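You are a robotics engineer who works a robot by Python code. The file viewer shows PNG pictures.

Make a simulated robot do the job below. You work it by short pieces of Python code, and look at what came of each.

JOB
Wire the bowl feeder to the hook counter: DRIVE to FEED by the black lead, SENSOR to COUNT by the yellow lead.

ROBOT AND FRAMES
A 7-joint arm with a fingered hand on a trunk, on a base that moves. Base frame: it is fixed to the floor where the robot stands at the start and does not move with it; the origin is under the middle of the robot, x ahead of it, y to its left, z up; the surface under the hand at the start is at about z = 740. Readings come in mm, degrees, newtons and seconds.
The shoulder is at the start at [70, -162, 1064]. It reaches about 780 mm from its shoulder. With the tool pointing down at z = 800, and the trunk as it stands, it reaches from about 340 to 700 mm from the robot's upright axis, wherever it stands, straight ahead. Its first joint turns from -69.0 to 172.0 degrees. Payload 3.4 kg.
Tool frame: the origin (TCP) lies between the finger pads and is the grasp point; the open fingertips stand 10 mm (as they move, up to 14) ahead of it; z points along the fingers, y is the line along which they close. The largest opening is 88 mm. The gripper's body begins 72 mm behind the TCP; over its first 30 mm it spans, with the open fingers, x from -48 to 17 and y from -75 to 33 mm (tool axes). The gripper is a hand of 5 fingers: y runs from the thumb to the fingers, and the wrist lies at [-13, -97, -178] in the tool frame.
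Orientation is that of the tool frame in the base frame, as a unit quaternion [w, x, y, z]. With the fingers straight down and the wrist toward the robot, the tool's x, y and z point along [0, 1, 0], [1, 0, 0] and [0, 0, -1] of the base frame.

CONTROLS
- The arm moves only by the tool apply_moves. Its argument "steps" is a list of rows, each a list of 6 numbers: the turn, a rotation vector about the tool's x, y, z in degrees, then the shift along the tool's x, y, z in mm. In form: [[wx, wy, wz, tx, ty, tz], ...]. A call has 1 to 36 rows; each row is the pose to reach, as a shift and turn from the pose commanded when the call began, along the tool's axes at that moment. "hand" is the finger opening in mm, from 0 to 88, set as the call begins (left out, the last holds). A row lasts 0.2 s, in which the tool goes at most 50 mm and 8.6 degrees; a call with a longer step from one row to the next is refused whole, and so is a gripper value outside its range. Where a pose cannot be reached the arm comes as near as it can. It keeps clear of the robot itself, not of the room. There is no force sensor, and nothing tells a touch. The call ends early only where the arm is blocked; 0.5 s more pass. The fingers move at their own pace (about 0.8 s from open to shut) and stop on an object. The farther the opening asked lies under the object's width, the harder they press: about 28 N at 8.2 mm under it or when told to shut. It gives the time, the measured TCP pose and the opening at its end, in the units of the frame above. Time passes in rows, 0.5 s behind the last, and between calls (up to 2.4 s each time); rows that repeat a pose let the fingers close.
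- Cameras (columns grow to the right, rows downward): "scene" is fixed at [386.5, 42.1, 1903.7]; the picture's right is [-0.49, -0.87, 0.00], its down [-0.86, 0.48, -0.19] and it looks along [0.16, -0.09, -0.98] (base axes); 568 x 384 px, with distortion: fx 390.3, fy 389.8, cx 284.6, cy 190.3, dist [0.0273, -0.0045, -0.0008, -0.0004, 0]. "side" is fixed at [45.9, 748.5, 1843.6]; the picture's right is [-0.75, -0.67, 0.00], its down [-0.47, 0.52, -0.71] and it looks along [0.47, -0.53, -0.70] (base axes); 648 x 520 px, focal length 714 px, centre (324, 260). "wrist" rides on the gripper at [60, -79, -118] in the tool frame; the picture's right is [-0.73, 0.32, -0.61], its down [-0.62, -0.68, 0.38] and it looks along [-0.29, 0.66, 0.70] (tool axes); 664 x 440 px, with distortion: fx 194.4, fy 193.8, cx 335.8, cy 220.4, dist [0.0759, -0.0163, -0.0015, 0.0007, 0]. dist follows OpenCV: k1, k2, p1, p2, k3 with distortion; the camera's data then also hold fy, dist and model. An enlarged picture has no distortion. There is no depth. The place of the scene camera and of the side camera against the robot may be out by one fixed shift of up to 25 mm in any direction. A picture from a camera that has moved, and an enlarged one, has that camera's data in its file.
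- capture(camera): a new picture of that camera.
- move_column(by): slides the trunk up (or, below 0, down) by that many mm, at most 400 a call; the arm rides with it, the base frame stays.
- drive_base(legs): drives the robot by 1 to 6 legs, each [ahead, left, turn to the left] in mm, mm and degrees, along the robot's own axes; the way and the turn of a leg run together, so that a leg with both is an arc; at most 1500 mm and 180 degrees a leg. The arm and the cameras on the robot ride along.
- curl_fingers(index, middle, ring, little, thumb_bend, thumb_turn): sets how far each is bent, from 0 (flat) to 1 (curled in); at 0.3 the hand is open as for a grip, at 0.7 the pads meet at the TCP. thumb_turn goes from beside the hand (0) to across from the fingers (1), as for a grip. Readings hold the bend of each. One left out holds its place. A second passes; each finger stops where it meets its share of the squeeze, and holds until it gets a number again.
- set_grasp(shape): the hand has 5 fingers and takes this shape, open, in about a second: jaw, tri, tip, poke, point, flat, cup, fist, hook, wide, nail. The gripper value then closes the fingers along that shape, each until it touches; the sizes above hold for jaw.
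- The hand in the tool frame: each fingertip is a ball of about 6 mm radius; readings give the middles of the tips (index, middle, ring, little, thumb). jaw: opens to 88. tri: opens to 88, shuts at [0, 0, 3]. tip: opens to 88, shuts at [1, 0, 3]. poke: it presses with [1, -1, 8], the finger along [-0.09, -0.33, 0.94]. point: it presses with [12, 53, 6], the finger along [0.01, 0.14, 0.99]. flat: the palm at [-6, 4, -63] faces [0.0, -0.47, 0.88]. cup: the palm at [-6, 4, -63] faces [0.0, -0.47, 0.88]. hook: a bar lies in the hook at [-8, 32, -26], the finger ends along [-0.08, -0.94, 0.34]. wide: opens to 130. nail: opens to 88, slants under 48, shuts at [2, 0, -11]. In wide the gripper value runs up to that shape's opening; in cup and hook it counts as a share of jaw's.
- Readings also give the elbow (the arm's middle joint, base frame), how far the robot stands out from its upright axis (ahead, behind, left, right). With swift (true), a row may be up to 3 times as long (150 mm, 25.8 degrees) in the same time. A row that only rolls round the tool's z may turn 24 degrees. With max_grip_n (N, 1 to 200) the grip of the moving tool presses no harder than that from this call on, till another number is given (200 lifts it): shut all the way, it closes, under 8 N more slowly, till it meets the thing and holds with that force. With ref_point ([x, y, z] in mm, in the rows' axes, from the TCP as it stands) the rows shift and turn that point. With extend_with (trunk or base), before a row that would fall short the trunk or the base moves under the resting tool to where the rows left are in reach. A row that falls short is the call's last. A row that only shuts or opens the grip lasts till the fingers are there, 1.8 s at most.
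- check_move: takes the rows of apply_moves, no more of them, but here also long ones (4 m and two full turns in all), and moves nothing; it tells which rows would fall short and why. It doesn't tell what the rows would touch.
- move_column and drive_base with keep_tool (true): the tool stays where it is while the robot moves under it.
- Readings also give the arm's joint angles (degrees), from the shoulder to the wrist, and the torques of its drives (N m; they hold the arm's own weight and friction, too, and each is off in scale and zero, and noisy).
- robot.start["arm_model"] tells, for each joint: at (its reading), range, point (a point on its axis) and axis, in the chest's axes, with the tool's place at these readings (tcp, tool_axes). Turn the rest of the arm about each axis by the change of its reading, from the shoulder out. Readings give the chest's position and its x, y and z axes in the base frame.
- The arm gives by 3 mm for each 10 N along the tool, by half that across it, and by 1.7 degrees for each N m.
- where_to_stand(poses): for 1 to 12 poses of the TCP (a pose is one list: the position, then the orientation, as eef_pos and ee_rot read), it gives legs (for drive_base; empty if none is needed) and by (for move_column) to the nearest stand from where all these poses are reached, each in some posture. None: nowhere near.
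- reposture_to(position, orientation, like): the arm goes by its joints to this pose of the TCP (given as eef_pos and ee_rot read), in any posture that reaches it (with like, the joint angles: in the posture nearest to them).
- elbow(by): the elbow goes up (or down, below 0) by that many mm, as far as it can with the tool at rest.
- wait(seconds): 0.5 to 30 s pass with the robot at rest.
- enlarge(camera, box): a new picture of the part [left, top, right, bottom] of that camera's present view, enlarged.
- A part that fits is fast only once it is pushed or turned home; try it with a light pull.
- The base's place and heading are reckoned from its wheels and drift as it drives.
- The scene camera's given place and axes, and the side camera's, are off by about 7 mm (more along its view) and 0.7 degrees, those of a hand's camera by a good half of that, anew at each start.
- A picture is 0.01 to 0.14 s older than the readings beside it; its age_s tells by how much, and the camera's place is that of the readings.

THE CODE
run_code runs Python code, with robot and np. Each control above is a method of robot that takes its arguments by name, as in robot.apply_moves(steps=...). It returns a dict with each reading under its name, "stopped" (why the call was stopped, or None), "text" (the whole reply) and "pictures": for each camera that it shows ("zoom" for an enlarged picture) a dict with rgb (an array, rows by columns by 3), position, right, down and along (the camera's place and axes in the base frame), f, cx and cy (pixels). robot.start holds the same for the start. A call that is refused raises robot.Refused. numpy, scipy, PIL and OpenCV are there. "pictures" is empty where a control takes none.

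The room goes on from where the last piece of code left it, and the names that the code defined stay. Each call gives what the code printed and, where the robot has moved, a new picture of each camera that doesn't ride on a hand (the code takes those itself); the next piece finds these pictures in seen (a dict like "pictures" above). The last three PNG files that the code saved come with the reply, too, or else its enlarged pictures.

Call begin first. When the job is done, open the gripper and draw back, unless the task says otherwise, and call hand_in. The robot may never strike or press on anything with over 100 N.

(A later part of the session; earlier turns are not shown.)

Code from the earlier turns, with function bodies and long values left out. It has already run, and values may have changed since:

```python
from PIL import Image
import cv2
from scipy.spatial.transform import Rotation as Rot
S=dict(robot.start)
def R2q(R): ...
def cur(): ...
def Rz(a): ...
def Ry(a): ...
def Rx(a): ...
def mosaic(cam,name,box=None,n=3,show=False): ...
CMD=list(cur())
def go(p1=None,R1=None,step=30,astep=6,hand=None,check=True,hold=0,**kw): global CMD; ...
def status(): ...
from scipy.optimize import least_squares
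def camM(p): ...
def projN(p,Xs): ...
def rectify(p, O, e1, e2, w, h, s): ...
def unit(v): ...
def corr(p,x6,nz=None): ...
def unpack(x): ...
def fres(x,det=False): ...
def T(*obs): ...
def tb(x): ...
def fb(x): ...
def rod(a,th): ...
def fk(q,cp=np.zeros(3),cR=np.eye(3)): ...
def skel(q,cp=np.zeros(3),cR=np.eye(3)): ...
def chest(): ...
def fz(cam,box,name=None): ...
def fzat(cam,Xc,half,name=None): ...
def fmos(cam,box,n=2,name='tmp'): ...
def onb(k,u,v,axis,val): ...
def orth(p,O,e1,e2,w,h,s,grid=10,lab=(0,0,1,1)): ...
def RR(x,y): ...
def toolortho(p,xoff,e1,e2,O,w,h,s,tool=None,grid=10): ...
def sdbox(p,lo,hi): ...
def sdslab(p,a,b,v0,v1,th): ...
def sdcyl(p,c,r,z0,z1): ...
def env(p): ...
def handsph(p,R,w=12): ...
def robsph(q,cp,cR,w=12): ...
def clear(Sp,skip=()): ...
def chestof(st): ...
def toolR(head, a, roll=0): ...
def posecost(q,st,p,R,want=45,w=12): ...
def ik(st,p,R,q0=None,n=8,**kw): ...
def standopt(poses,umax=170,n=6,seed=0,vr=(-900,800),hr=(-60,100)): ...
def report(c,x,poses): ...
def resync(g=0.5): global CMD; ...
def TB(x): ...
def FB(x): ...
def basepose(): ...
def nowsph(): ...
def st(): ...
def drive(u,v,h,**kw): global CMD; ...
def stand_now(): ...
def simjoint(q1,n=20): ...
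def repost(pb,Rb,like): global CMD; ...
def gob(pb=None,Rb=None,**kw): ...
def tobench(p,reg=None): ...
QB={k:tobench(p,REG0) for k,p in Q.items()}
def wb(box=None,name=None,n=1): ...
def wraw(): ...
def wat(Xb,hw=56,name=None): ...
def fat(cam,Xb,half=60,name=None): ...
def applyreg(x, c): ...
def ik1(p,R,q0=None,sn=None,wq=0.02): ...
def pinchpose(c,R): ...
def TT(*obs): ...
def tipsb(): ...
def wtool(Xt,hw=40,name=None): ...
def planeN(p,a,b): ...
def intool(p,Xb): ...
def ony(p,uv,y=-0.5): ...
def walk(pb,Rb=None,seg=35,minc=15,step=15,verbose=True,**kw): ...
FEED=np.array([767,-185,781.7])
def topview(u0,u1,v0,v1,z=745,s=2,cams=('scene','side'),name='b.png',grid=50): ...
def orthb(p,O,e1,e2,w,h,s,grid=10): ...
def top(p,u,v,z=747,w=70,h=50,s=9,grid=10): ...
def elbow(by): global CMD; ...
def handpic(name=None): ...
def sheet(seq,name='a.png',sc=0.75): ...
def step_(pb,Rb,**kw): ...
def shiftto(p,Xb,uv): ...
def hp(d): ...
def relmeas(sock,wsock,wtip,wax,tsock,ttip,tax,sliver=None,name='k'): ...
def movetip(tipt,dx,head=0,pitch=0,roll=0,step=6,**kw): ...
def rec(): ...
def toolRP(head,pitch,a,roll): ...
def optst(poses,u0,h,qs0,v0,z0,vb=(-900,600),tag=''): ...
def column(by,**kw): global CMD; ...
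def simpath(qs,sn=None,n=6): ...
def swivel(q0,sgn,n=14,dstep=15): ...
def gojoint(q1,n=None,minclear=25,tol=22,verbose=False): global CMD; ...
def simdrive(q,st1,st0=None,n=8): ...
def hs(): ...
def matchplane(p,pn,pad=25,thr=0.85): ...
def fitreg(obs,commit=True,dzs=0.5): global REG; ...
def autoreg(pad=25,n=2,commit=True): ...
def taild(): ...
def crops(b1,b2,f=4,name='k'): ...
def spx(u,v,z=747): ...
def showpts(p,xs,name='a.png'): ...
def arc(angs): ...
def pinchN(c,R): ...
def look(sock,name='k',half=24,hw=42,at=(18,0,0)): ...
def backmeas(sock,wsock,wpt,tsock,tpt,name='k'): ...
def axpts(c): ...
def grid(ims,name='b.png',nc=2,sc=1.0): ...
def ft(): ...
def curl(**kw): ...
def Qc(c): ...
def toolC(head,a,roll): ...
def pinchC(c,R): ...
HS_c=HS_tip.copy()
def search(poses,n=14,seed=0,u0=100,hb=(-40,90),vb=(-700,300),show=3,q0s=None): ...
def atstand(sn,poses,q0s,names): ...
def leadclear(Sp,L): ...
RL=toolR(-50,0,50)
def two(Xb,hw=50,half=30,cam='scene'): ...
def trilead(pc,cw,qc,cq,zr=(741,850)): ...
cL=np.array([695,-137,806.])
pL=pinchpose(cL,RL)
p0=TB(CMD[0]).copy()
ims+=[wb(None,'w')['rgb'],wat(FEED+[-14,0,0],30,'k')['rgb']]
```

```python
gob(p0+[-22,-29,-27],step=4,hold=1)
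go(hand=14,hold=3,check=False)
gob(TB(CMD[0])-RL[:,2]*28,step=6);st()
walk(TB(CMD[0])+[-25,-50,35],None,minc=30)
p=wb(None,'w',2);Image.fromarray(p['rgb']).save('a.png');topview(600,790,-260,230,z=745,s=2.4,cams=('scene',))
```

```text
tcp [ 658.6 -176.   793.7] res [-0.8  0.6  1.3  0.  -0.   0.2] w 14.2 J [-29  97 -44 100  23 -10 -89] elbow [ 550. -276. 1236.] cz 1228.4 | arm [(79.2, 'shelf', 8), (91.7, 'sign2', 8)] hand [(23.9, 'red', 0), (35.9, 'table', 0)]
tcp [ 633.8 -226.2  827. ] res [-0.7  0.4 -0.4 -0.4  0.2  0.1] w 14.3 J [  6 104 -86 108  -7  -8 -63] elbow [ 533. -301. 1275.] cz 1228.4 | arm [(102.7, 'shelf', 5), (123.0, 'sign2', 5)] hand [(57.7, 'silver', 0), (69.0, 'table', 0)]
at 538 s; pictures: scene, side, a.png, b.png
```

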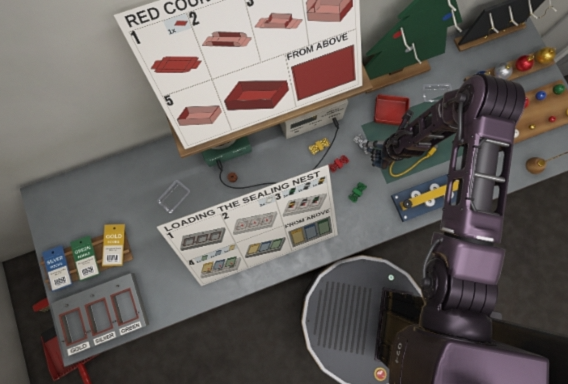

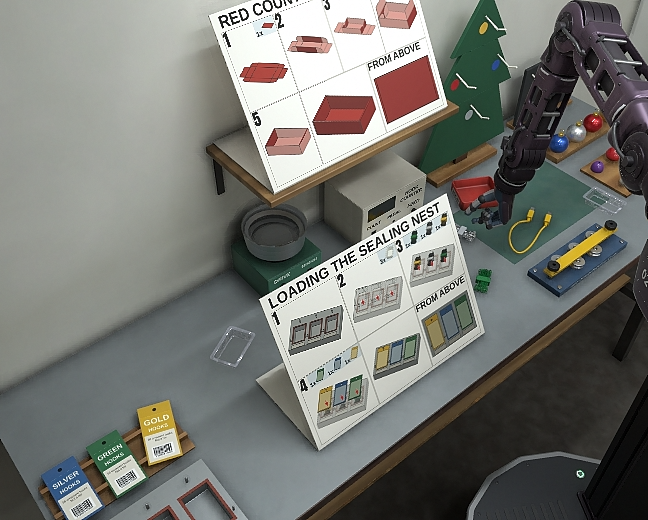

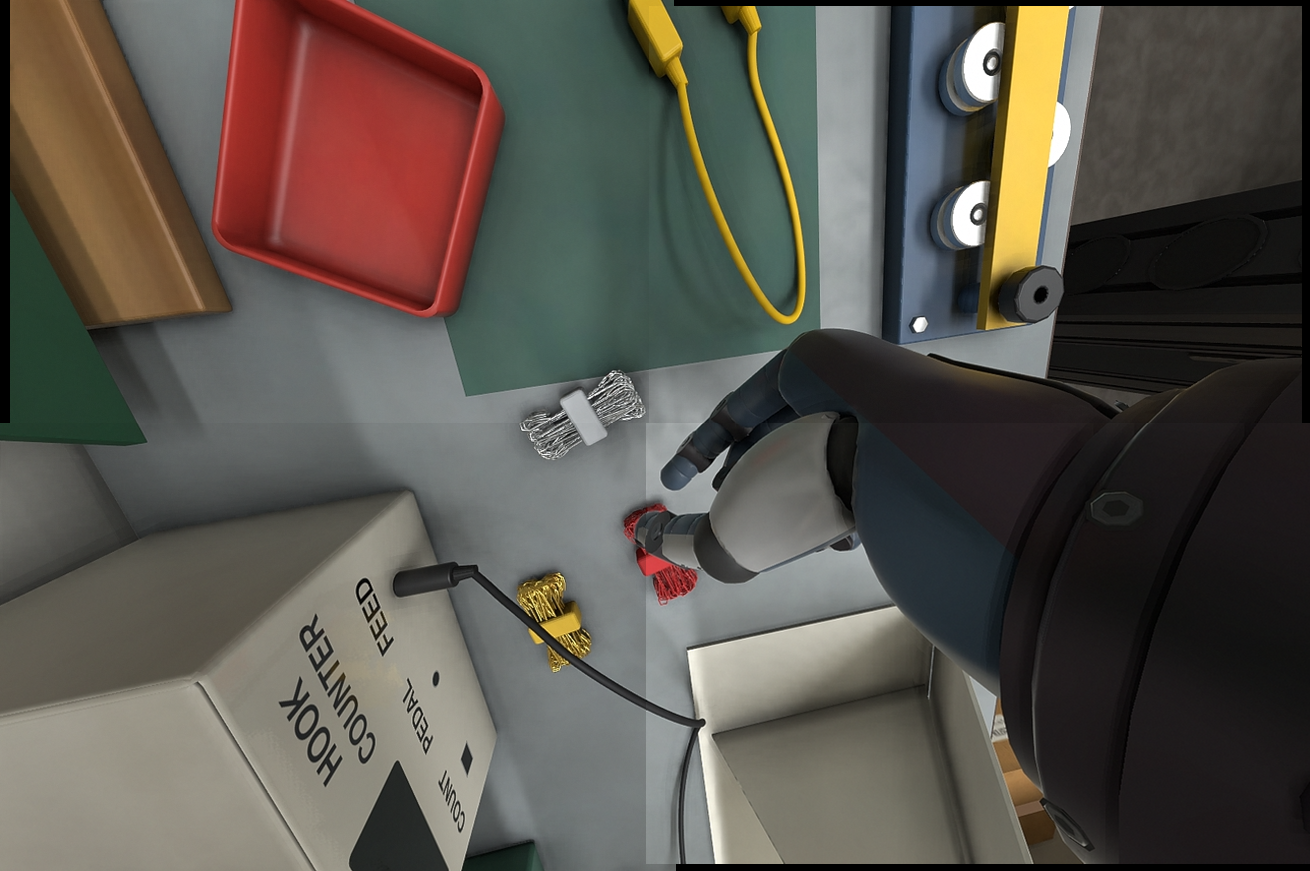

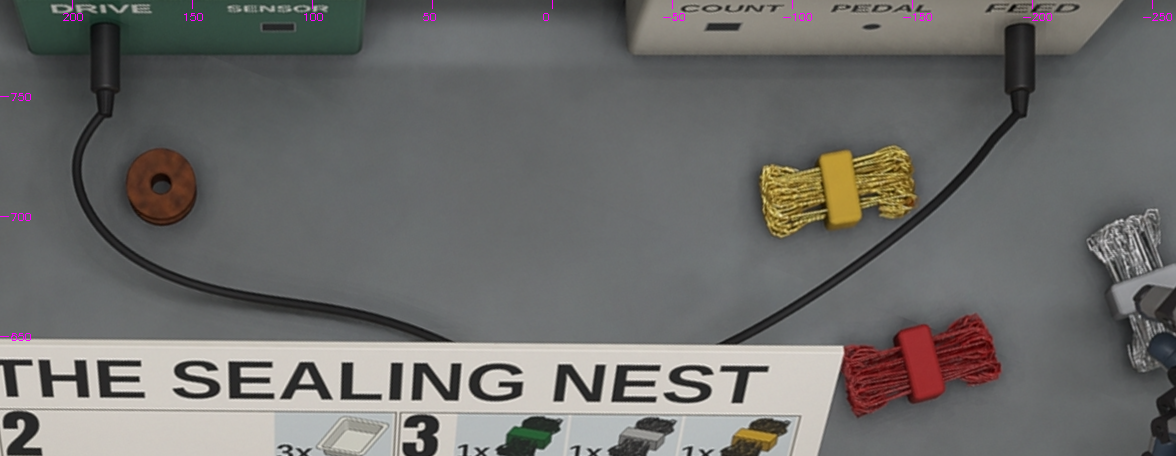

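```python
go(hand=33,hold=2,check=False,max_grip_n=28);HS=HS_c
walk([600,-380,860],None,minc=30,seg=50,step=25)
RA=toolC(-63,32,0);cA=np.array([606,-412,751.])
q1,t=ik1(pinchC(cA+[0,0,60],RA),RA,np.array([35,70,-128,50,-55,68,10.]));print(t)
q2,t=ik1(pinchC(cA,RA),RA,q1);print(t)
simpath([q1,q2],n=12)
```

```text
tcp [ 599.5 -379.1  860. ] res [-0.4  0.9  0.  -0.  -0.   0.1] w 33.9 J [  60  124 -135   98  -29   12  -67] elbow [ 425. -405. 1288.] cz 1227.4 | arm [(154.2, 'straightener', 0), (163.0, 'tree', 2)] hand [(82.2, 'straightener', 2), (83.9, 'table', 0)]
q [  51   77 -133   58  -69   72   16] err 0.3 elbow [ 551. -241. 1156.] wrist [ 685. -258.  930.] arm [(37.4, 'shelf', 9), (56.4, 'tree', 2)] hand [(63.3, 'table', 0), (68.8, 'tray', 18)]
q [  34   61 -134   34  -49   70    5] err 0.5 elbow [ 529. -207. 1077.] wrist [ 684. -258.  871.] arm [(32.5, 'tray', 0), (43.0, 'counter', 5)] hand [(3.8, 'table', 0), (44.8, 'tray', 19)]
[  51   76 -133   58  -68   72   16] (37.4, 'shelf', 34) [ 616. -406.  809.]
[  33   60 -133   34  -49   69    5] (2.1, 'table', 17) [ 616. -406.  749.]
at 543 s; pictures: scene, side
```

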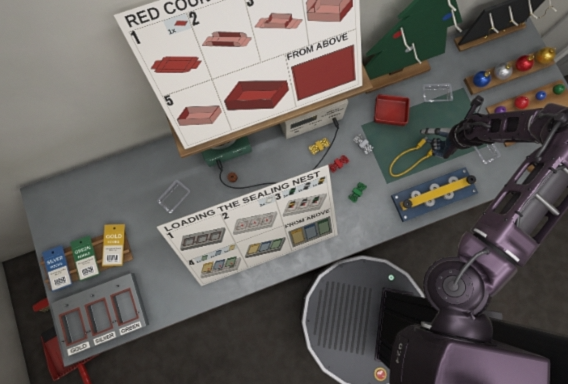

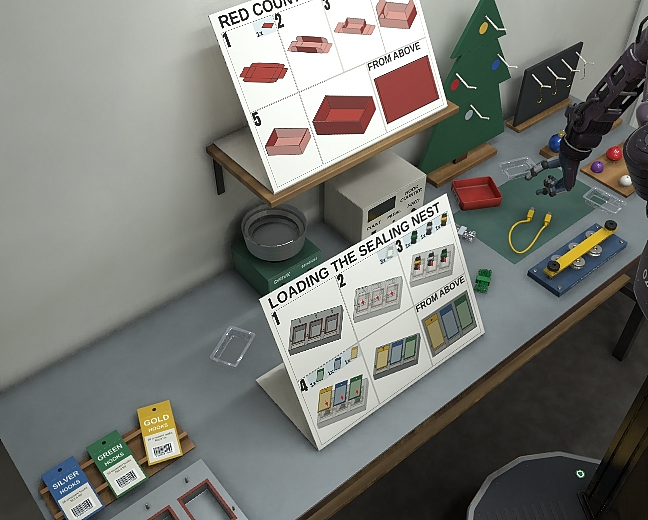

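```python
walk(pinchC(cA+[0,0,75],toolC(-63,20,25)),toolC(-63,20,25),minc=30,seg=40,step=20)
walk(pinchC(cA+[0,0,45],RA),RA,minc=25,seg=30,step=15)
curl(thumb_bend=0.62)
p=wat(cA,50,'ya');q=fat('side',cA,22,'yas')
Image.fromarray(np.hstack([cv2.copyMakeBorder(c['rgb'],0,max(0,522-c['rgb'].shape[0]),0,0,0) for c in(p,q)])).save('a.png')
```

```text
tcp [ 617.6 -406.5  830.3] res [ 1.4 -1.3  0.8 -0.3  0.1 -0.2] w 33.9 J [-63 110 -43  86 -33  23  -4] elbow [ 570. -221. 1248.] cz 1227.4 | arm [(62.7, 'shelf', 8), (84.3, 'sign2', 8)] hand [(72.2, 'table', 0), (82.0, 'tray', 17)]
tcp [ 616.6 -405.1  794.1] res [ 0.1  0.4  0.2  0.1 -0.  -0.2] w 33.9 J [ 12  78 -79  57 -85  81  19] elbow [ 538. -272. 1135.] cz 1224.5 | arm [(55.9, 'counter', 5), (56.5, 'shelf', 9)] hand [(47.8, 'table', 17), (54.2, 'tray', 18)]
{'thumb_bend': 0.62} [0.54, 0.93, 0.95, 0.96, 0.63, 1.0] idx [-0.2 21.9  3. ] th [  0.9 -14.9   2.9] gap 24.8 tilt 0.2 None
at 551 s; pictures: scene, side, a.png
```

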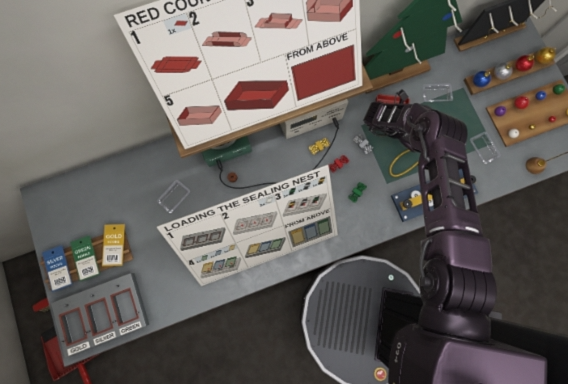

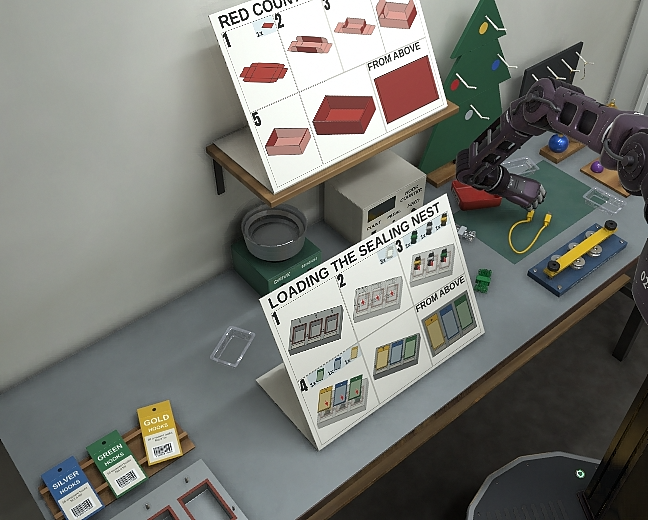

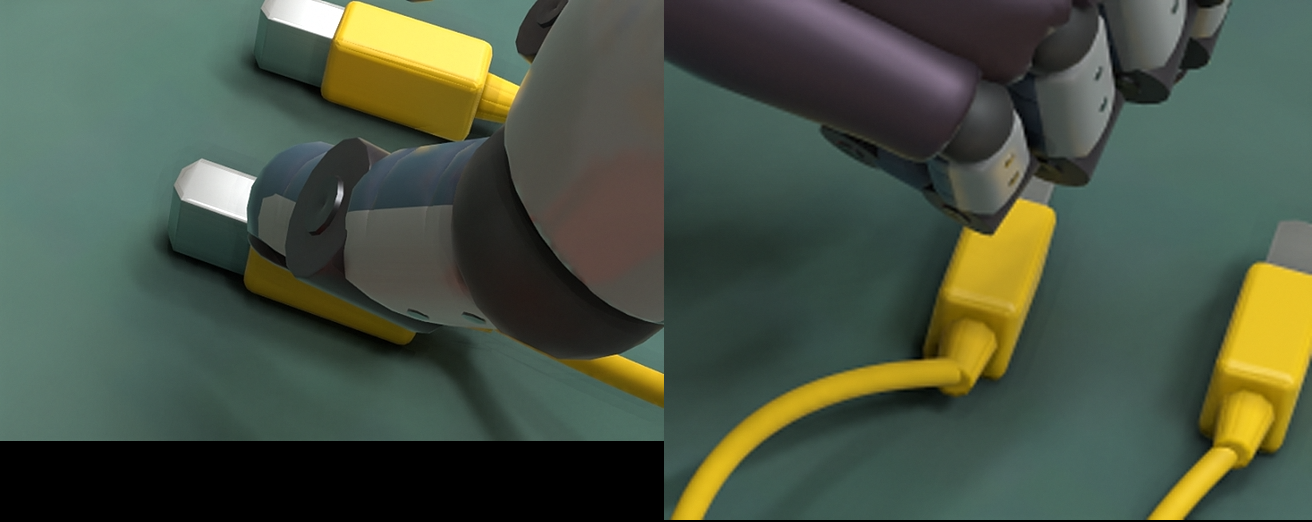

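```python
from scipy.spatial import ConvexHull
from scipy.ndimage import map_coordinates
import itertools
_g=np.random.default_rng(0).normal(size=(60,3));_g=np.abs(_g/np.linalg.norm(_g,axis=1,keepdims=True));_g=np.vstack([_g,np.eye(3),[[.707,.707,0],[.707,0,.707],[0,.707,.707]]])
def bodypts(D):
    L,W,T,r=D[:4];return np.vstack([(np.array([L/2-r,W/2-r,T/2-r])+r*_g)*s+[-L/2,0,0] for s in itertools.product((1,-1),repeat=3)])
def tippts(D):
    l,w,t,c=D[4:8];return np.array([[x,sy*(w/2-e),sz*(t/2-e)] for x,e in((0,0),(l-2,0),(l,c)) for sy,sz in((1,1),(1,-1),(-1,-1),(-1,1))])
def plugR(h,p,r): return Rz(h)@Ry(-p)@Rx(r)
def yel(rgb):
    f=cv2.GaussianBlur(rgb.astype(np.float32),(0,0),0.8);return (f[...,0]-f[...,2])/(f[...,0]+f[...,1]+30)
def hull2(c,X):
    e=projN(c,X)[0];return e[ConvexHull(e).vertices]
def edgeobs(c,x,D,rng=14,stepx=7,thr=0.17):
    H=hull2(c,x[:3]+bodypts(D)@plugR(*x[3:6]).T);Y=yel(c['rgb']);out=[];acc=0
    for a,b in zip(H,np.roll(H,-1,0)):
        l=np.linalg.norm(b-a);t=(b-a)/max(l,1e-9);n=np.array([t[1],-t[0]])
        while acc<l:
            m=a+t*acc;acc+=stepx;s=np.arange(-rng,rng+.01,.5);P=m+s[:,None]*n
            if P.min()<1 or P[:,0].max()>Y.shape[1]-2 or P[:,1].max()>Y.shape[0]-2: continue
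            y=map_coordinates(Y,P[:,::-1].T,order=1);k=np.where((y[:-1]>=thr)&(y[1:]<thr))[0]
            if len(k)==0: continue
            k=k[np.abs(s[k]).argmin()];out.append(m+n*(s[k]+.5*(y[k]-thr)/(y[k]-y[k+1])))
        acc-=l
    return np.array(out).reshape(-1,2)
def sdhull(H,P):
    t=np.roll(H,-1,0)-H;n=np.c_[t[:,1],-t[:,0]];n/=np.linalg.norm(n,axis=1,keepdims=True)+1e-12
    return ((P[:,None]-H[None])*n[None]).sum(2).max(1)
def drawplug(c,x,D,E=None):
    im=np.ascontiguousarray(c['rgb']).copy();R=plugR(*x[3:6]);sh=lambda P:np.round(P*16).astype(np.int32)
    cv2.polylines(im,[sh(hull2(c,x[:3]+bodypts(D)@R.T))],True,(255,0,255),1,cv2.LINE_AA,4)
    e=projN(c,x[:3]+tippts(D)@R.T)[0]
    for k in(4,8): cv2.polylines(im,[sh(e[k:k+4])],True,(255,0,0),1,cv2.LINE_AA,4)
    for k in range(4): cv2.polylines(im,[sh(e[k::4])],False,(255,0,0),1,cv2.LINE_AA,4)
    if E is not None:
        for P in E: cv2.circle(im,tuple(np.round(P).astype(int)),1,(0,255,255),-1)
    return im
PD=np.array([26,16,11.5,1.2,11,12,8,1.2])
xA=np.array([612,-425,750,-63,0,90.]);xB=np.array([577,-443,750,-63,0,90.])
grid([drawplug(dict(QB[n],rgb=drawplug(QB[n],xA,PD)),xB,PD) for n in('y1','ya','yas','y2')])
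```

```text
at 551 s; pictures: b.png
```

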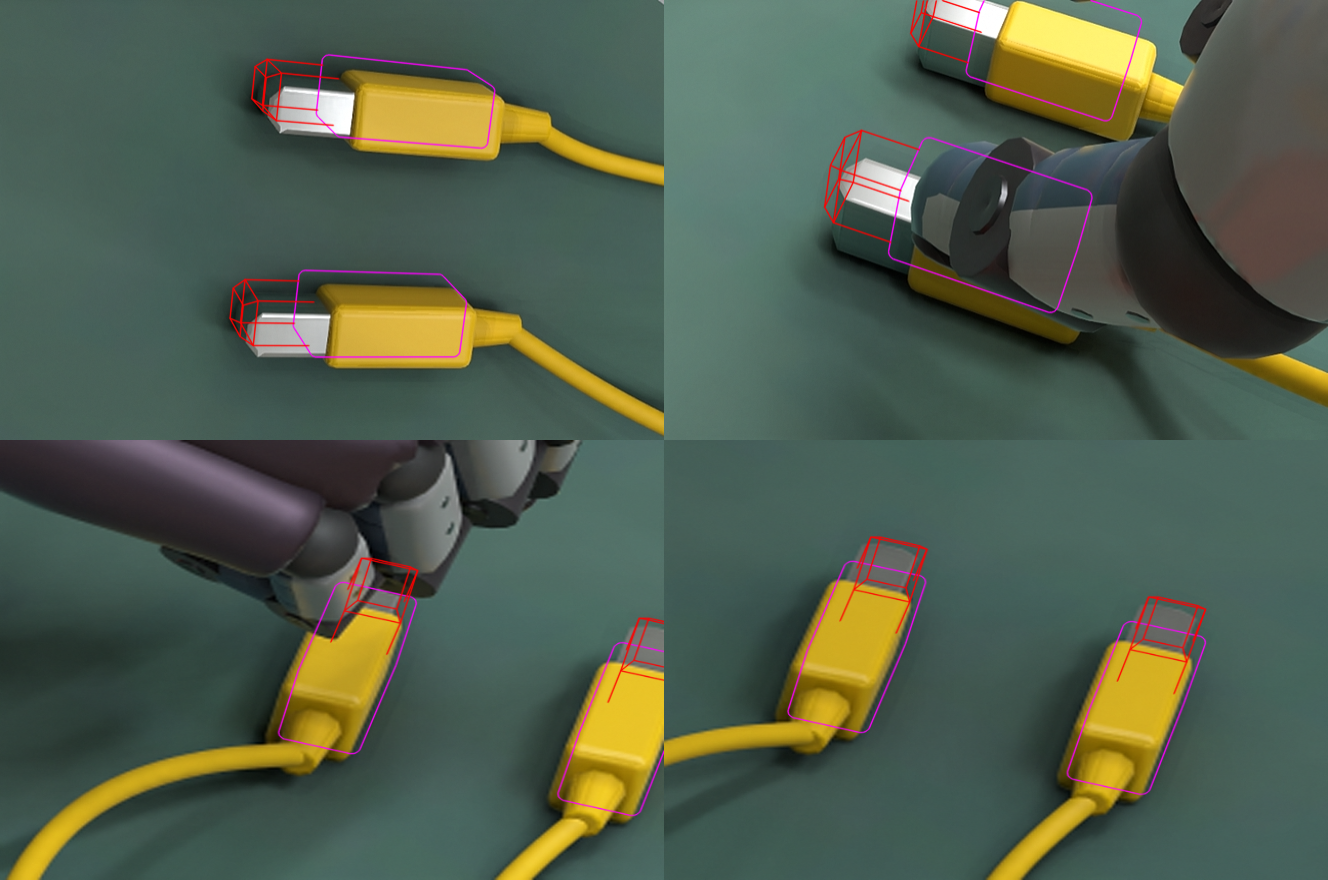

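```python
def shifted(c,d): return dict(c,cx=c['cx']+d[0],cy=c['cy']+d[1])
names=['y1','ya','y2']
z=np.array([612.5,-420.5,-63,577.5,-438.5,-63,25,16,11.5,1.2,750, 0,0,0,0,0,0.])
def unpack(z): return np.array([z[0],z[1],z[10],z[2],0,90]),np.array([z[3],z[4],z[10],z[5],0,90]),np.r_[z[6:10],PD[4:]],[shifted(QB[n],z[11+2*i:13+2*i]) for i,n in enumerate(names)]
for rng in(25,12,6,4):
    a_,b_,D,cs=unpack(z);E=[(i,k,edgeobs(c,x,D,rng)) for i,c in enumerate(cs) for k,x in enumerate((a_,b_)) if not(i==1 and k==0)]
    def f(z):
        a_,b_,D,cs=unpack(z);P=bodypts(D)
        return np.r_[np.concatenate([sdhull(hull2(cs[i],(a_,b_)[k][:3]+P@plugR(*(a_,b_)[k][3:]).T),e) for i,k,e in E]),z[11:]*0.2,(z[10]-742-z[7]/2)*2]
    z=least_squares(f,z,loss='cauchy',f_scale=max(1,rng/5)).x
print(np.round(z,2));xA,xB,PD,cs=unpack(z)
grid([drawplug(dict(c,rgb=drawplug(c,xA,PD)),xB,PD) for c in cs])
```

```text
[ 614.07 -420.61  -63.48  578.92 -438.69  -63.06   25.83   15.15   12.06    2.09  749.96    1.38   -8.02    5.9     5.15   18.29   10.55]
at 551 s; pictures: b.png
```

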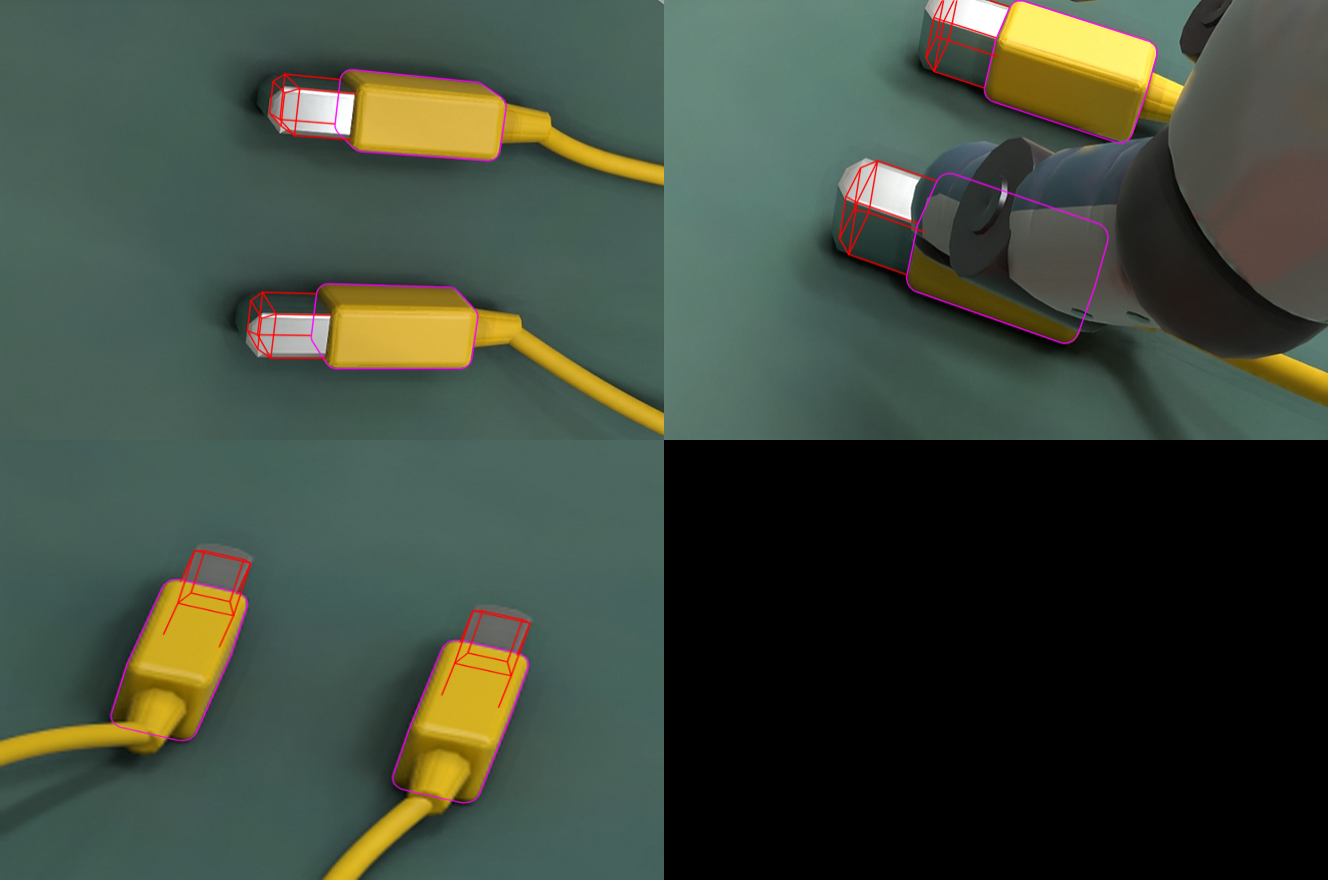

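```python
PD=np.array([25.5,15.2,12,1.8,13,12,8,1.5])
def fitplug(cs,x0,free=(0,1,3),D=None,rngs=(16,8,5),keep=None,prior=None):
    D=PD if D is None else D;x=np.array(x0,float);free=list(free);P=bodypts(D)
    for rng in rngs:
        E=[edgeobs(c,x,D,rng) for c in cs]
        if keep: E=[e[k(e)] if k else e for e,k in zip(E,keep)]
        def f(v):
            y=x.copy();y[free]=v
            return np.r_[np.concatenate([sdhull(hull2(c,y[:3]+P@plugR(*y[3:]).T),e) for c,e in zip(cs,E)]),((y-x0)*(0.05 if prior is None else prior))]
        x[free]=least_squares(f,x[free],loss='cauchy',f_scale=max(.8,rng/6)).x
    return x,E
xB1,E=fitplug([QB['ya']],xB,(0,1));dd=xB1-xB;print(dd);xA=xA+dd
CQ0=Qc([-0.8,24.5,2.0]);I0=np.array([-0.3,22,3.2])
def pickpose(x,a,back=16,gap=1.2,dz=0.5):
    R=toolR(x[3],a,0)@CQ0.T;Pi=x[:3]+Rz(x[3])@[-back,-(12+gap),dz];return Pi-R@I0,R
pk,Rk=pickpose(xA,32)
curl(thumb_bend=0.66)
walk(pk+[0,0,20],Rk,minc=15,step=8)
p=wat(xA[:3]+Rz(xA[3])@[-8,0,0],45,'ya2');q=fat('side',cA,22,'yas')
grid([drawplug(p,xA,PD),q['rgb']],'a.png');print(tipsb()[[0,4]])
```

```text
[-0.02  1.44  0.    0.    0.    0.  ]
{'thumb_bend': 0.66} [0.54, 0.93, 0.95, 0.96, 0.66, 1.0] idx [-0.2 21.9  3. ] th [  0.6 -11.8   2.3] gap 21.7 tilt 1.2 None
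tcp [ 613.7 -400.9  772.5] res [-0.9 -0.9  1.1  0.  -0.1 -0.1] w 19.0 J [  9  78 -78  62 -86  72  25] elbow [ 536. -276. 1136.] cz 1224.5 | arm [(67.1, 'tray', 0), (67.3, 'counter', 5)] hand [(25.1, 'table', 0), (56.2, 'tray', 18)]
[[ 594.37 -411.64  771.75]
 [ 624.88 -397.4   769.9 ]]
at 553 s; pictures: scene, side, a.png
```

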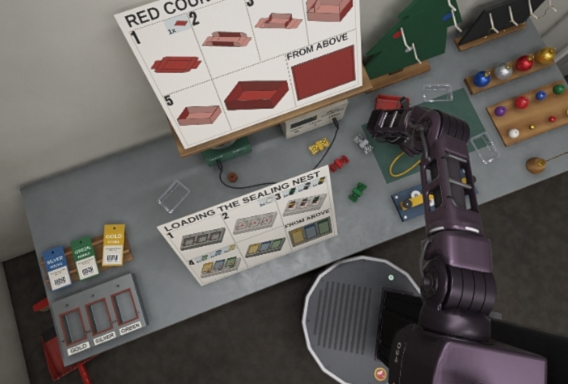

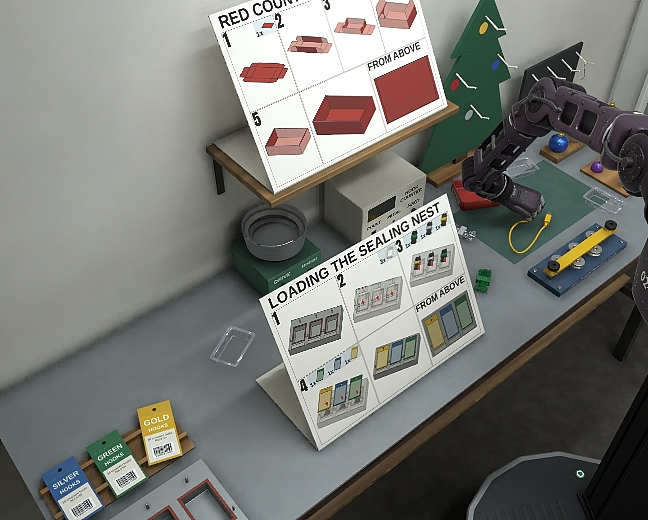

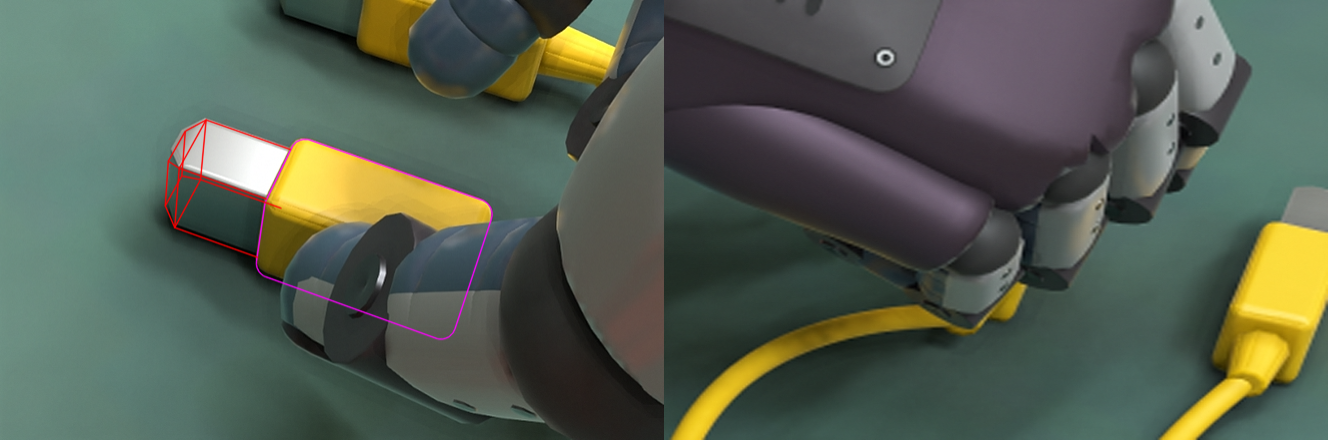

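```python
def pluglook(x,name='k',hw=45,free=(0,1,3),**kw):
    p=wat(x[:3]+plugR(*x[3:])@[-6,0,0],hw,name);y,E=fitplug([p],x,free,**kw);im=drawplug(p,y,PD,E[0])
    for t in tipsb()[[0,4]]:
        e,zz=projN(p,t);cv2.circle(im,tuple(np.round(e).astype(int)),int(6*p['f']/zz),(0,255,0),1)
    rel=(tipsb()[[0,4]]-y[:3])@Rz(y[3]);print('plug',np.round(y,1),'tips rel',np.round(rel,1).ravel())
    return y,im
ims=[]
for dz in (10,4):
    gob(pk+[0,0,dz],Rk,step=4,hold=1)
    x_,im=pluglook(xA);ims+=[im,fat('side',cA+[-8,20,0],26,'yas')['rgb']]
grid(ims,'a.png');st()
```

```text
plug [ 613.9 -417.2  750.   -63.7    0.    90. ] tips rel [-13.1 -15.1  11.5 -12.4  18.6   9.6]
plug [ 613.8 -418.4  750.   -65.6    0.    90. ] tips rel [-15.9 -14.3   5.2 -16.3  19.4   3.3]
tcp [ 613.5 -399.   755.9] res [-0.8  1.   0.5  0.1  0.1  0. ] w 19.0 J [  9  75 -78  57 -86  72  24] elbow [ 533. -270. 1118.] cz 1224.5 | arm [(52.9, 'tray', 0), (62.2, 'silver', 0)] hand [(8.5, 'table', 0), (52.4, 'tray', 19)]
at 556 s; pictures: scene, side, a.png
```

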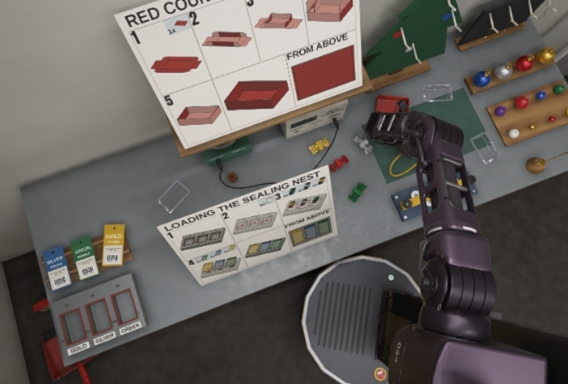

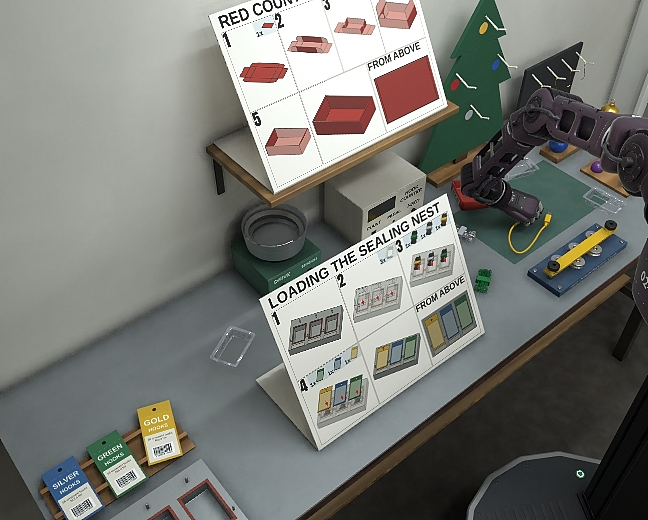

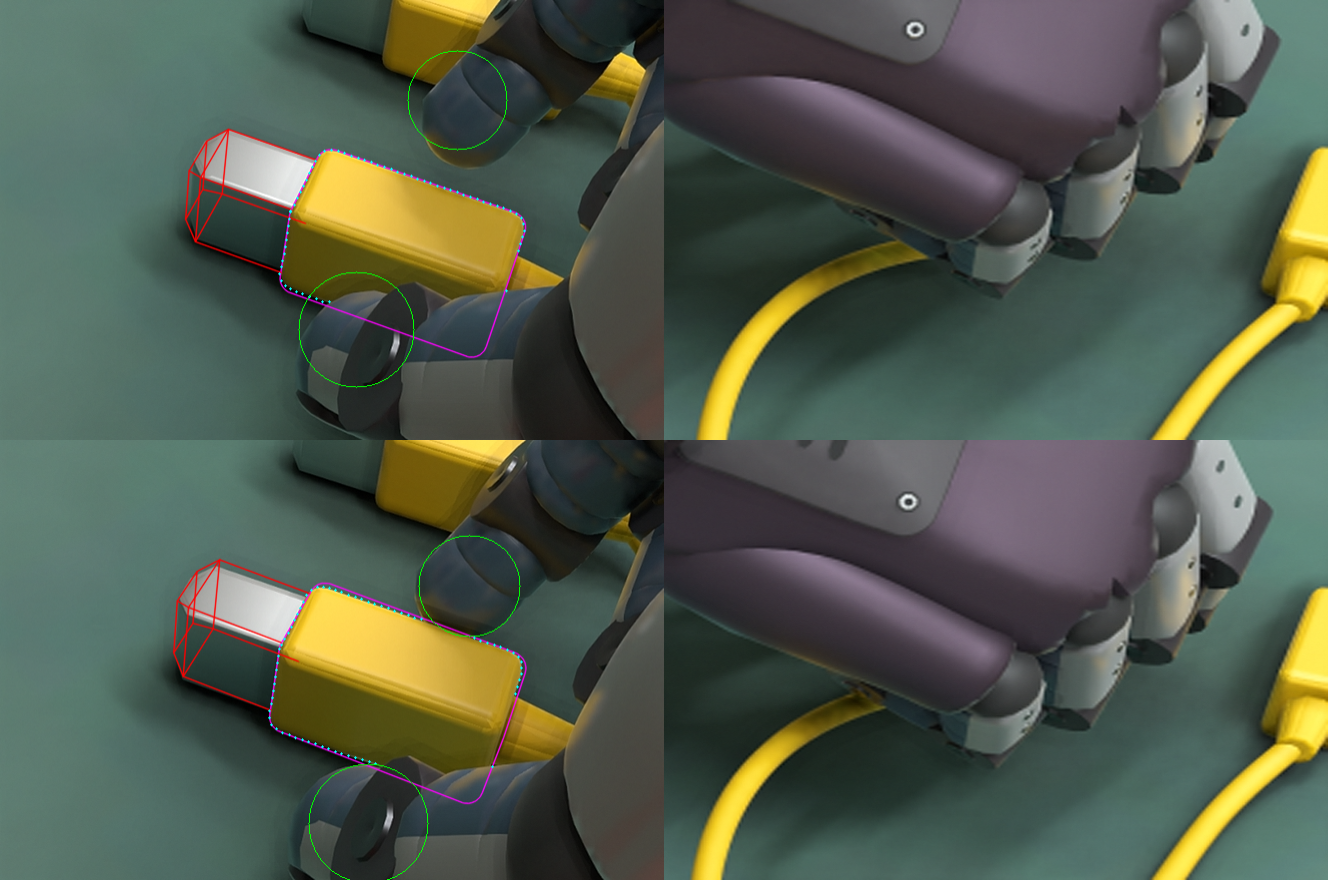

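```python
L=[]
for n,c in QB.items():
    if 'toolb' in c and np.linalg.norm(c['position']-c['toolb'][0])<200:
        tp,tR=c['toolb'];L.append(np.r_[tR.T@(c['position']-tp),tR.T@c['right'],tR.T@c['down'],tR.T@c['along']])
L=np.array(L);print(len(L),L.mean(0),L.std(0))
x_,E=fitplug([QB['k']],xA,(0,1,3,5));print(x_);Image.fromarray(drawplug(QB['k'],x_,PD,E[0])).save('a.png')
```

```text
38 [  57.08  -82.95 -112.22   -0.73    0.32   -0.61   -0.62   -0.68    0.39   -0.29    0.66    0.69] [13.78  5.26  9.78  0.01  0.01  0.01  0.02  0.02  0.    0.    0.01  0.01]
[ 614.22 -418.18  749.96  -63.5     0.     83.41]
at 556 s; pictures: a.png
```

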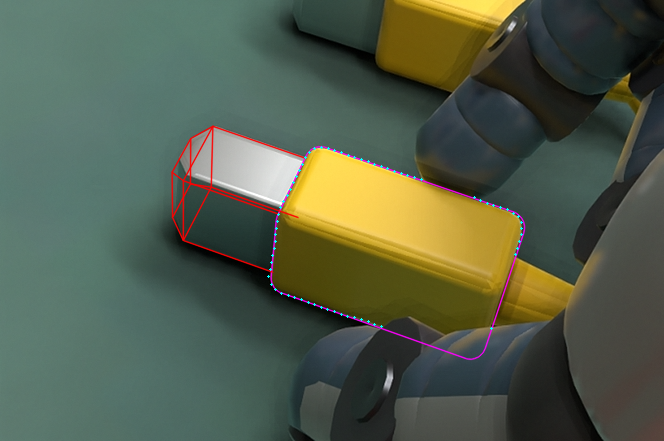

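```python
Lm=np.median(L,0);print(Lm);print(np.round(L[-8:,:3],1))
ax_=Rot.from_matrix(np.array([Lm[3:6],Lm[6:9],Lm[9:12]]).T).as_matrix()
CAMT=[Lm[:3].copy(),ax_]
def fixcam(c,tool=None):
    tp,tR=tool or c['toolb'];A=tR@CAMT[1]
    return dict(c,position=tp+tR@CAMT[0],right=A[:,0],down=A[:,1],along=A[:,2])
c=fixcam(QB['k']);im=c['rgb'].copy()
for t in tipsb()[[0,4]]:
    e,zz=projN(c,t);cv2.circle(im,tuple(np.round(e).astype(int)),int(6*c['f']/zz),(0,255,0),1);print(e,zz)
Image.fromarray(im).resize((1328,882),Image.BICUBIC).save('a.png');print(ft()[[0,4]])
```

```text
[  59.37  -82.23 -113.98   -0.73    0.32   -0.61   -0.62   -0.68    0.39   -0.29    0.66    0.69]
[[  60.5  -83.8 -112.7]
 [  59.6  -81.4 -114.2]
 [ -26.7 -114.3  -53. ]
 [  59.   -83.1 -115.2]
 [  60.1  -83.1 -114. ]
 [  59.1  -83.1 -112.9]
 [  59.7  -82.2 -114.5]
 [  59.4  -83.8 -115. ]]
[466.28 153.67] 167.0848382616304
[364.75 391.11] 144.17499514046628
[[ -0.2  21.9   3. ]
 [  0.6 -11.8   2.3]]
at 556 s; pictures: a.png
```

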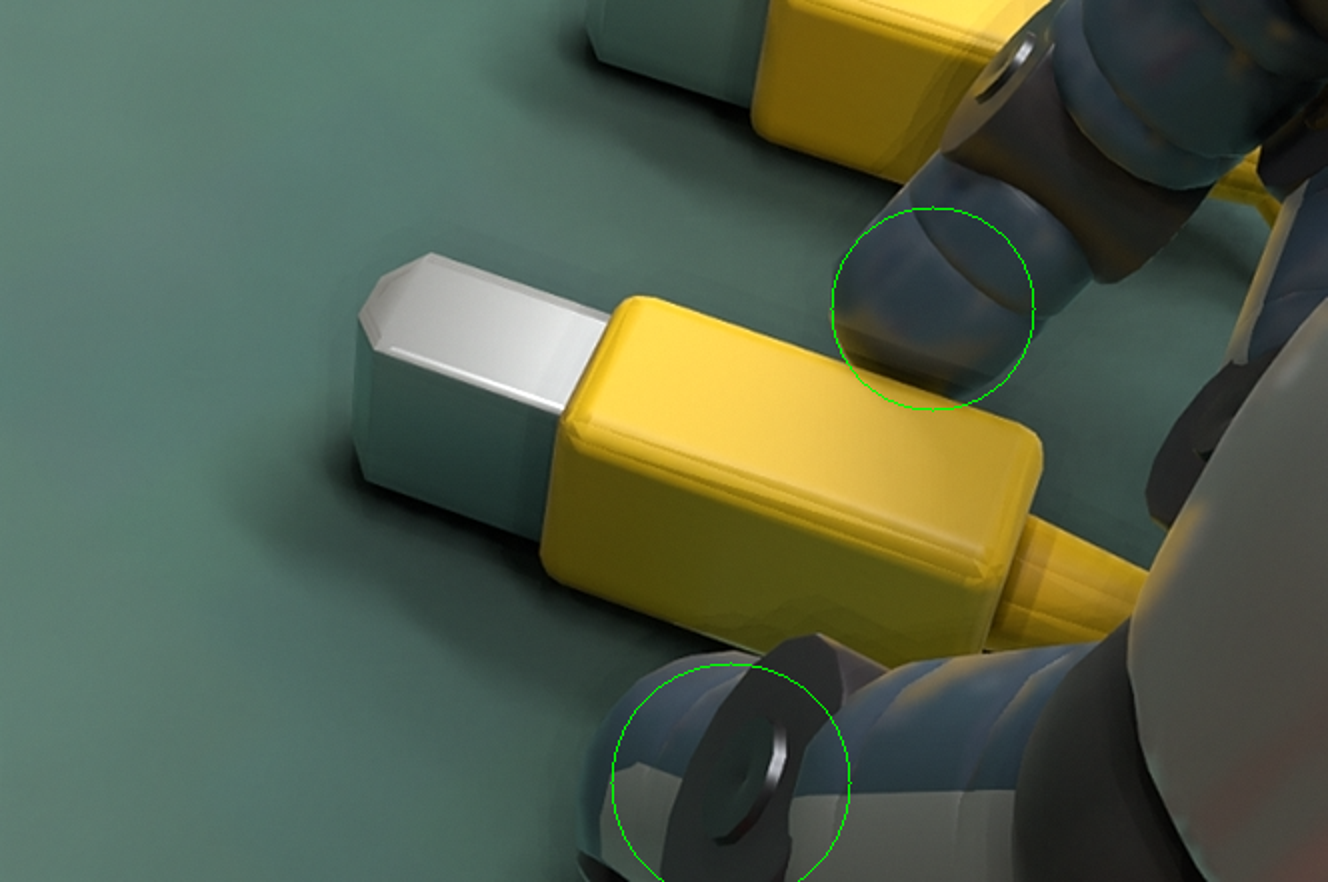

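```python
def wfix(Xb,hw=45,name='k'):
    p=fixcam(wat(Xb,hw,name));QB[name]=p;return p
def pluglook(x,name='k',hw=45,free=(0,1,3,5),**kw):
    p=wfix(x[:3]+plugR(*x[3:])@[-6,0,0],hw,name);y,E=fitplug([p],x,free,**kw);im=drawplug(p,y,PD,E[0])
    for t in tipsb()[[0,4]]:
        e,zz=projN(p,t);cv2.circle(im,tuple(np.round(e).astype(int)),int(6*p['f']/zz),(0,255,0),1)
    rel=(tipsb()[[0,4]]-y[:3])@plugR(*y[3:]);print('plug',np.round(y,1),'tips in plug frame',np.round(rel,1).ravel())
    return y,im
x_,im1=pluglook(x_)
x2,im2=pluglook(x_,free=(0,1,2,3,4,5),hw=36)
grid([im1,im2],'a.png')
```

```text
plug [ 613.3 -418.6  750.   -63.5    0.    84.4] tips in plug frame [-16.4   3.9  13.6 -15.6   5.3 -20.1]
plug [ 613.2 -418.8  749.8  -62.6    1.2   84.6] tips in plug frame [-16.6   4.6  13.2 -15.3   5.8 -20.5]
at 556 s; pictures: a.png
```

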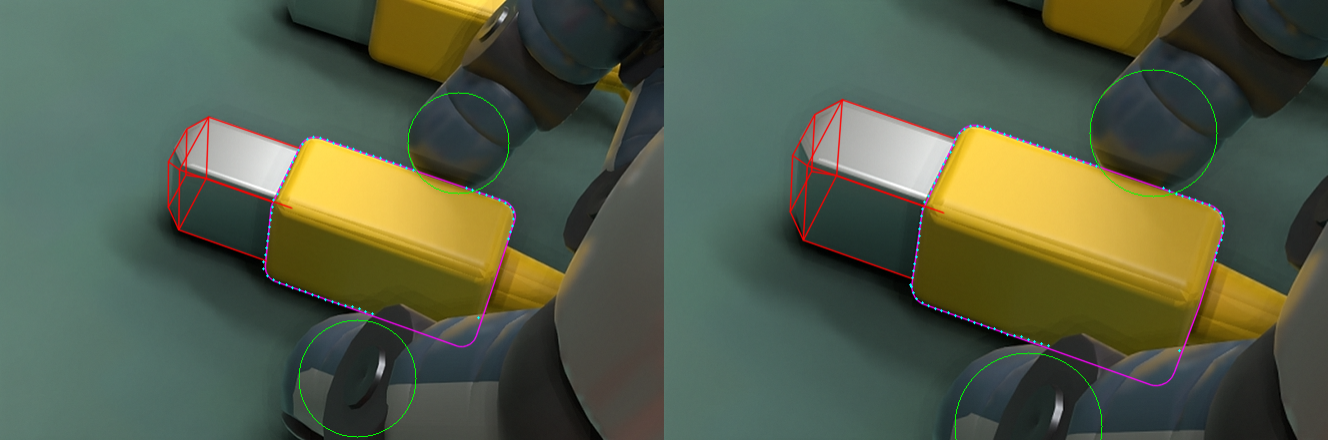

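```python
lat=Rz(-63.5)@[0,-1,0]
gob(pk+[0,0,4]+lat*1.5,Rk,step=2)
gob(pk+[0,0,-0.3]+lat*1.5,Rk,step=2,hold=1)
x_,im1=pluglook(x_,hw=36);st()
curl(thumb_bend=0.70)
x_,im2=pluglook(x_,hw=36)
grid([im1,im2],'a.png')
```

```text
plug [ 613.5 -418.7  750.   -63.5    0.    78.4] tips in plug frame [-15.9  -3.1  15.7 -15.    1.8 -17.6]
tcp [ 611.3 -400.9  750.8] res [-1.8 -0.1 -0.3  0.2 -0.  -0.1] w 19.0 J [  9  74 -79  56 -86  72  23] elbow [ 532. -269. 1115.] cz 1224.5 | arm [(50.5, 'tray', 0), (59.3, 'silver', 0)] hand [(5.1, 'table', 0), (52.3, 'tray', 19)]
{'thumb_bend': 0.7} [0.54, 0.93, 0.95, 0.96, 0.72, 1.0] idx [-0.2 21.9  3. ] th [ 0.1 -6.6  2.4] gap 16.5 tilt 1.2 None
plug [ 613.4 -418.9  750.   -63.5    0.    77.9] tips in plug frame [-16.2  -3.4  15.5 -15.9   0.8 -12.7]
at 559 s; pictures: scene, side, a.png
```

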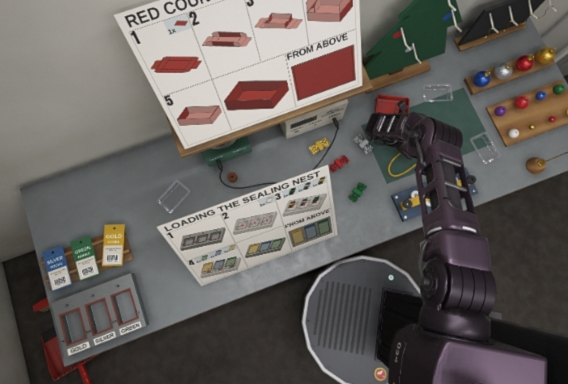

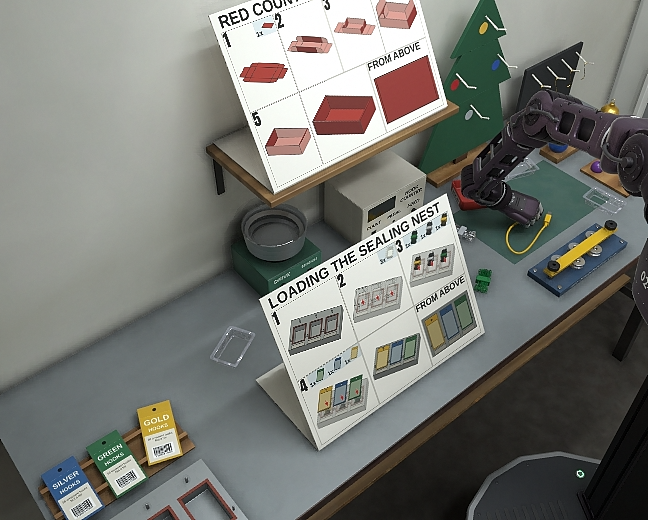

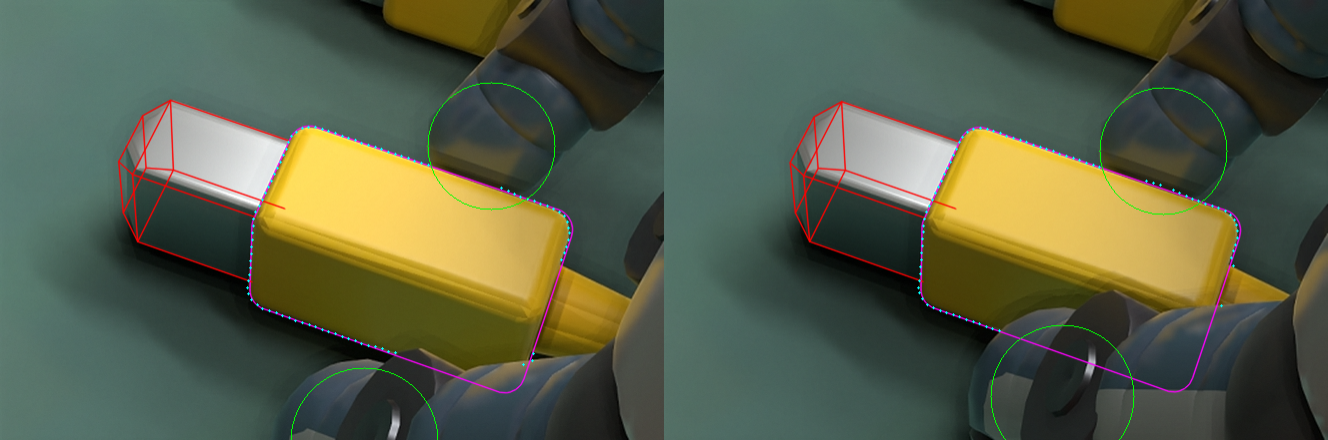

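```python
ims=[]
curl(thumb_bend=0.725)
x_,im=pluglook(x_,hw=36);ims.append(im)
curl(thumb_bend=0.745)
x_,im=pluglook(x_,hw=36);ims.append(im)
grid(ims,'a.png')
```

```text
{'thumb_bend': 0.725} [0.54, 0.93, 0.95, 0.96, 0.73, 1.0] idx [-0.2 21.9  3. ] th [ 2.5 -4.1  2.2] gap 14.2 tilt 1.8 None
plug [ 612.4 -419.   750.   -65.2    0.    80.2] tips in plug frame [-15.4  -2.7  15.1 -14.    1.6 -10.6]
{'thumb_bend': 0.745} [0.54, 0.93, 0.95, 0.96, 0.74, 1.0] idx [-0.3 23.9  3.2] th [ 3.7 -1.6  1.9] gap 13.8 tilt 2.9 None
plug [ 609.8 -419.4  750.   -69.6    0.    83.6] tips in plug frame [-13.4  -2.   15.8 -13.1   2.   -9.7]
at 561 s; pictures: scene, side, a.png
```

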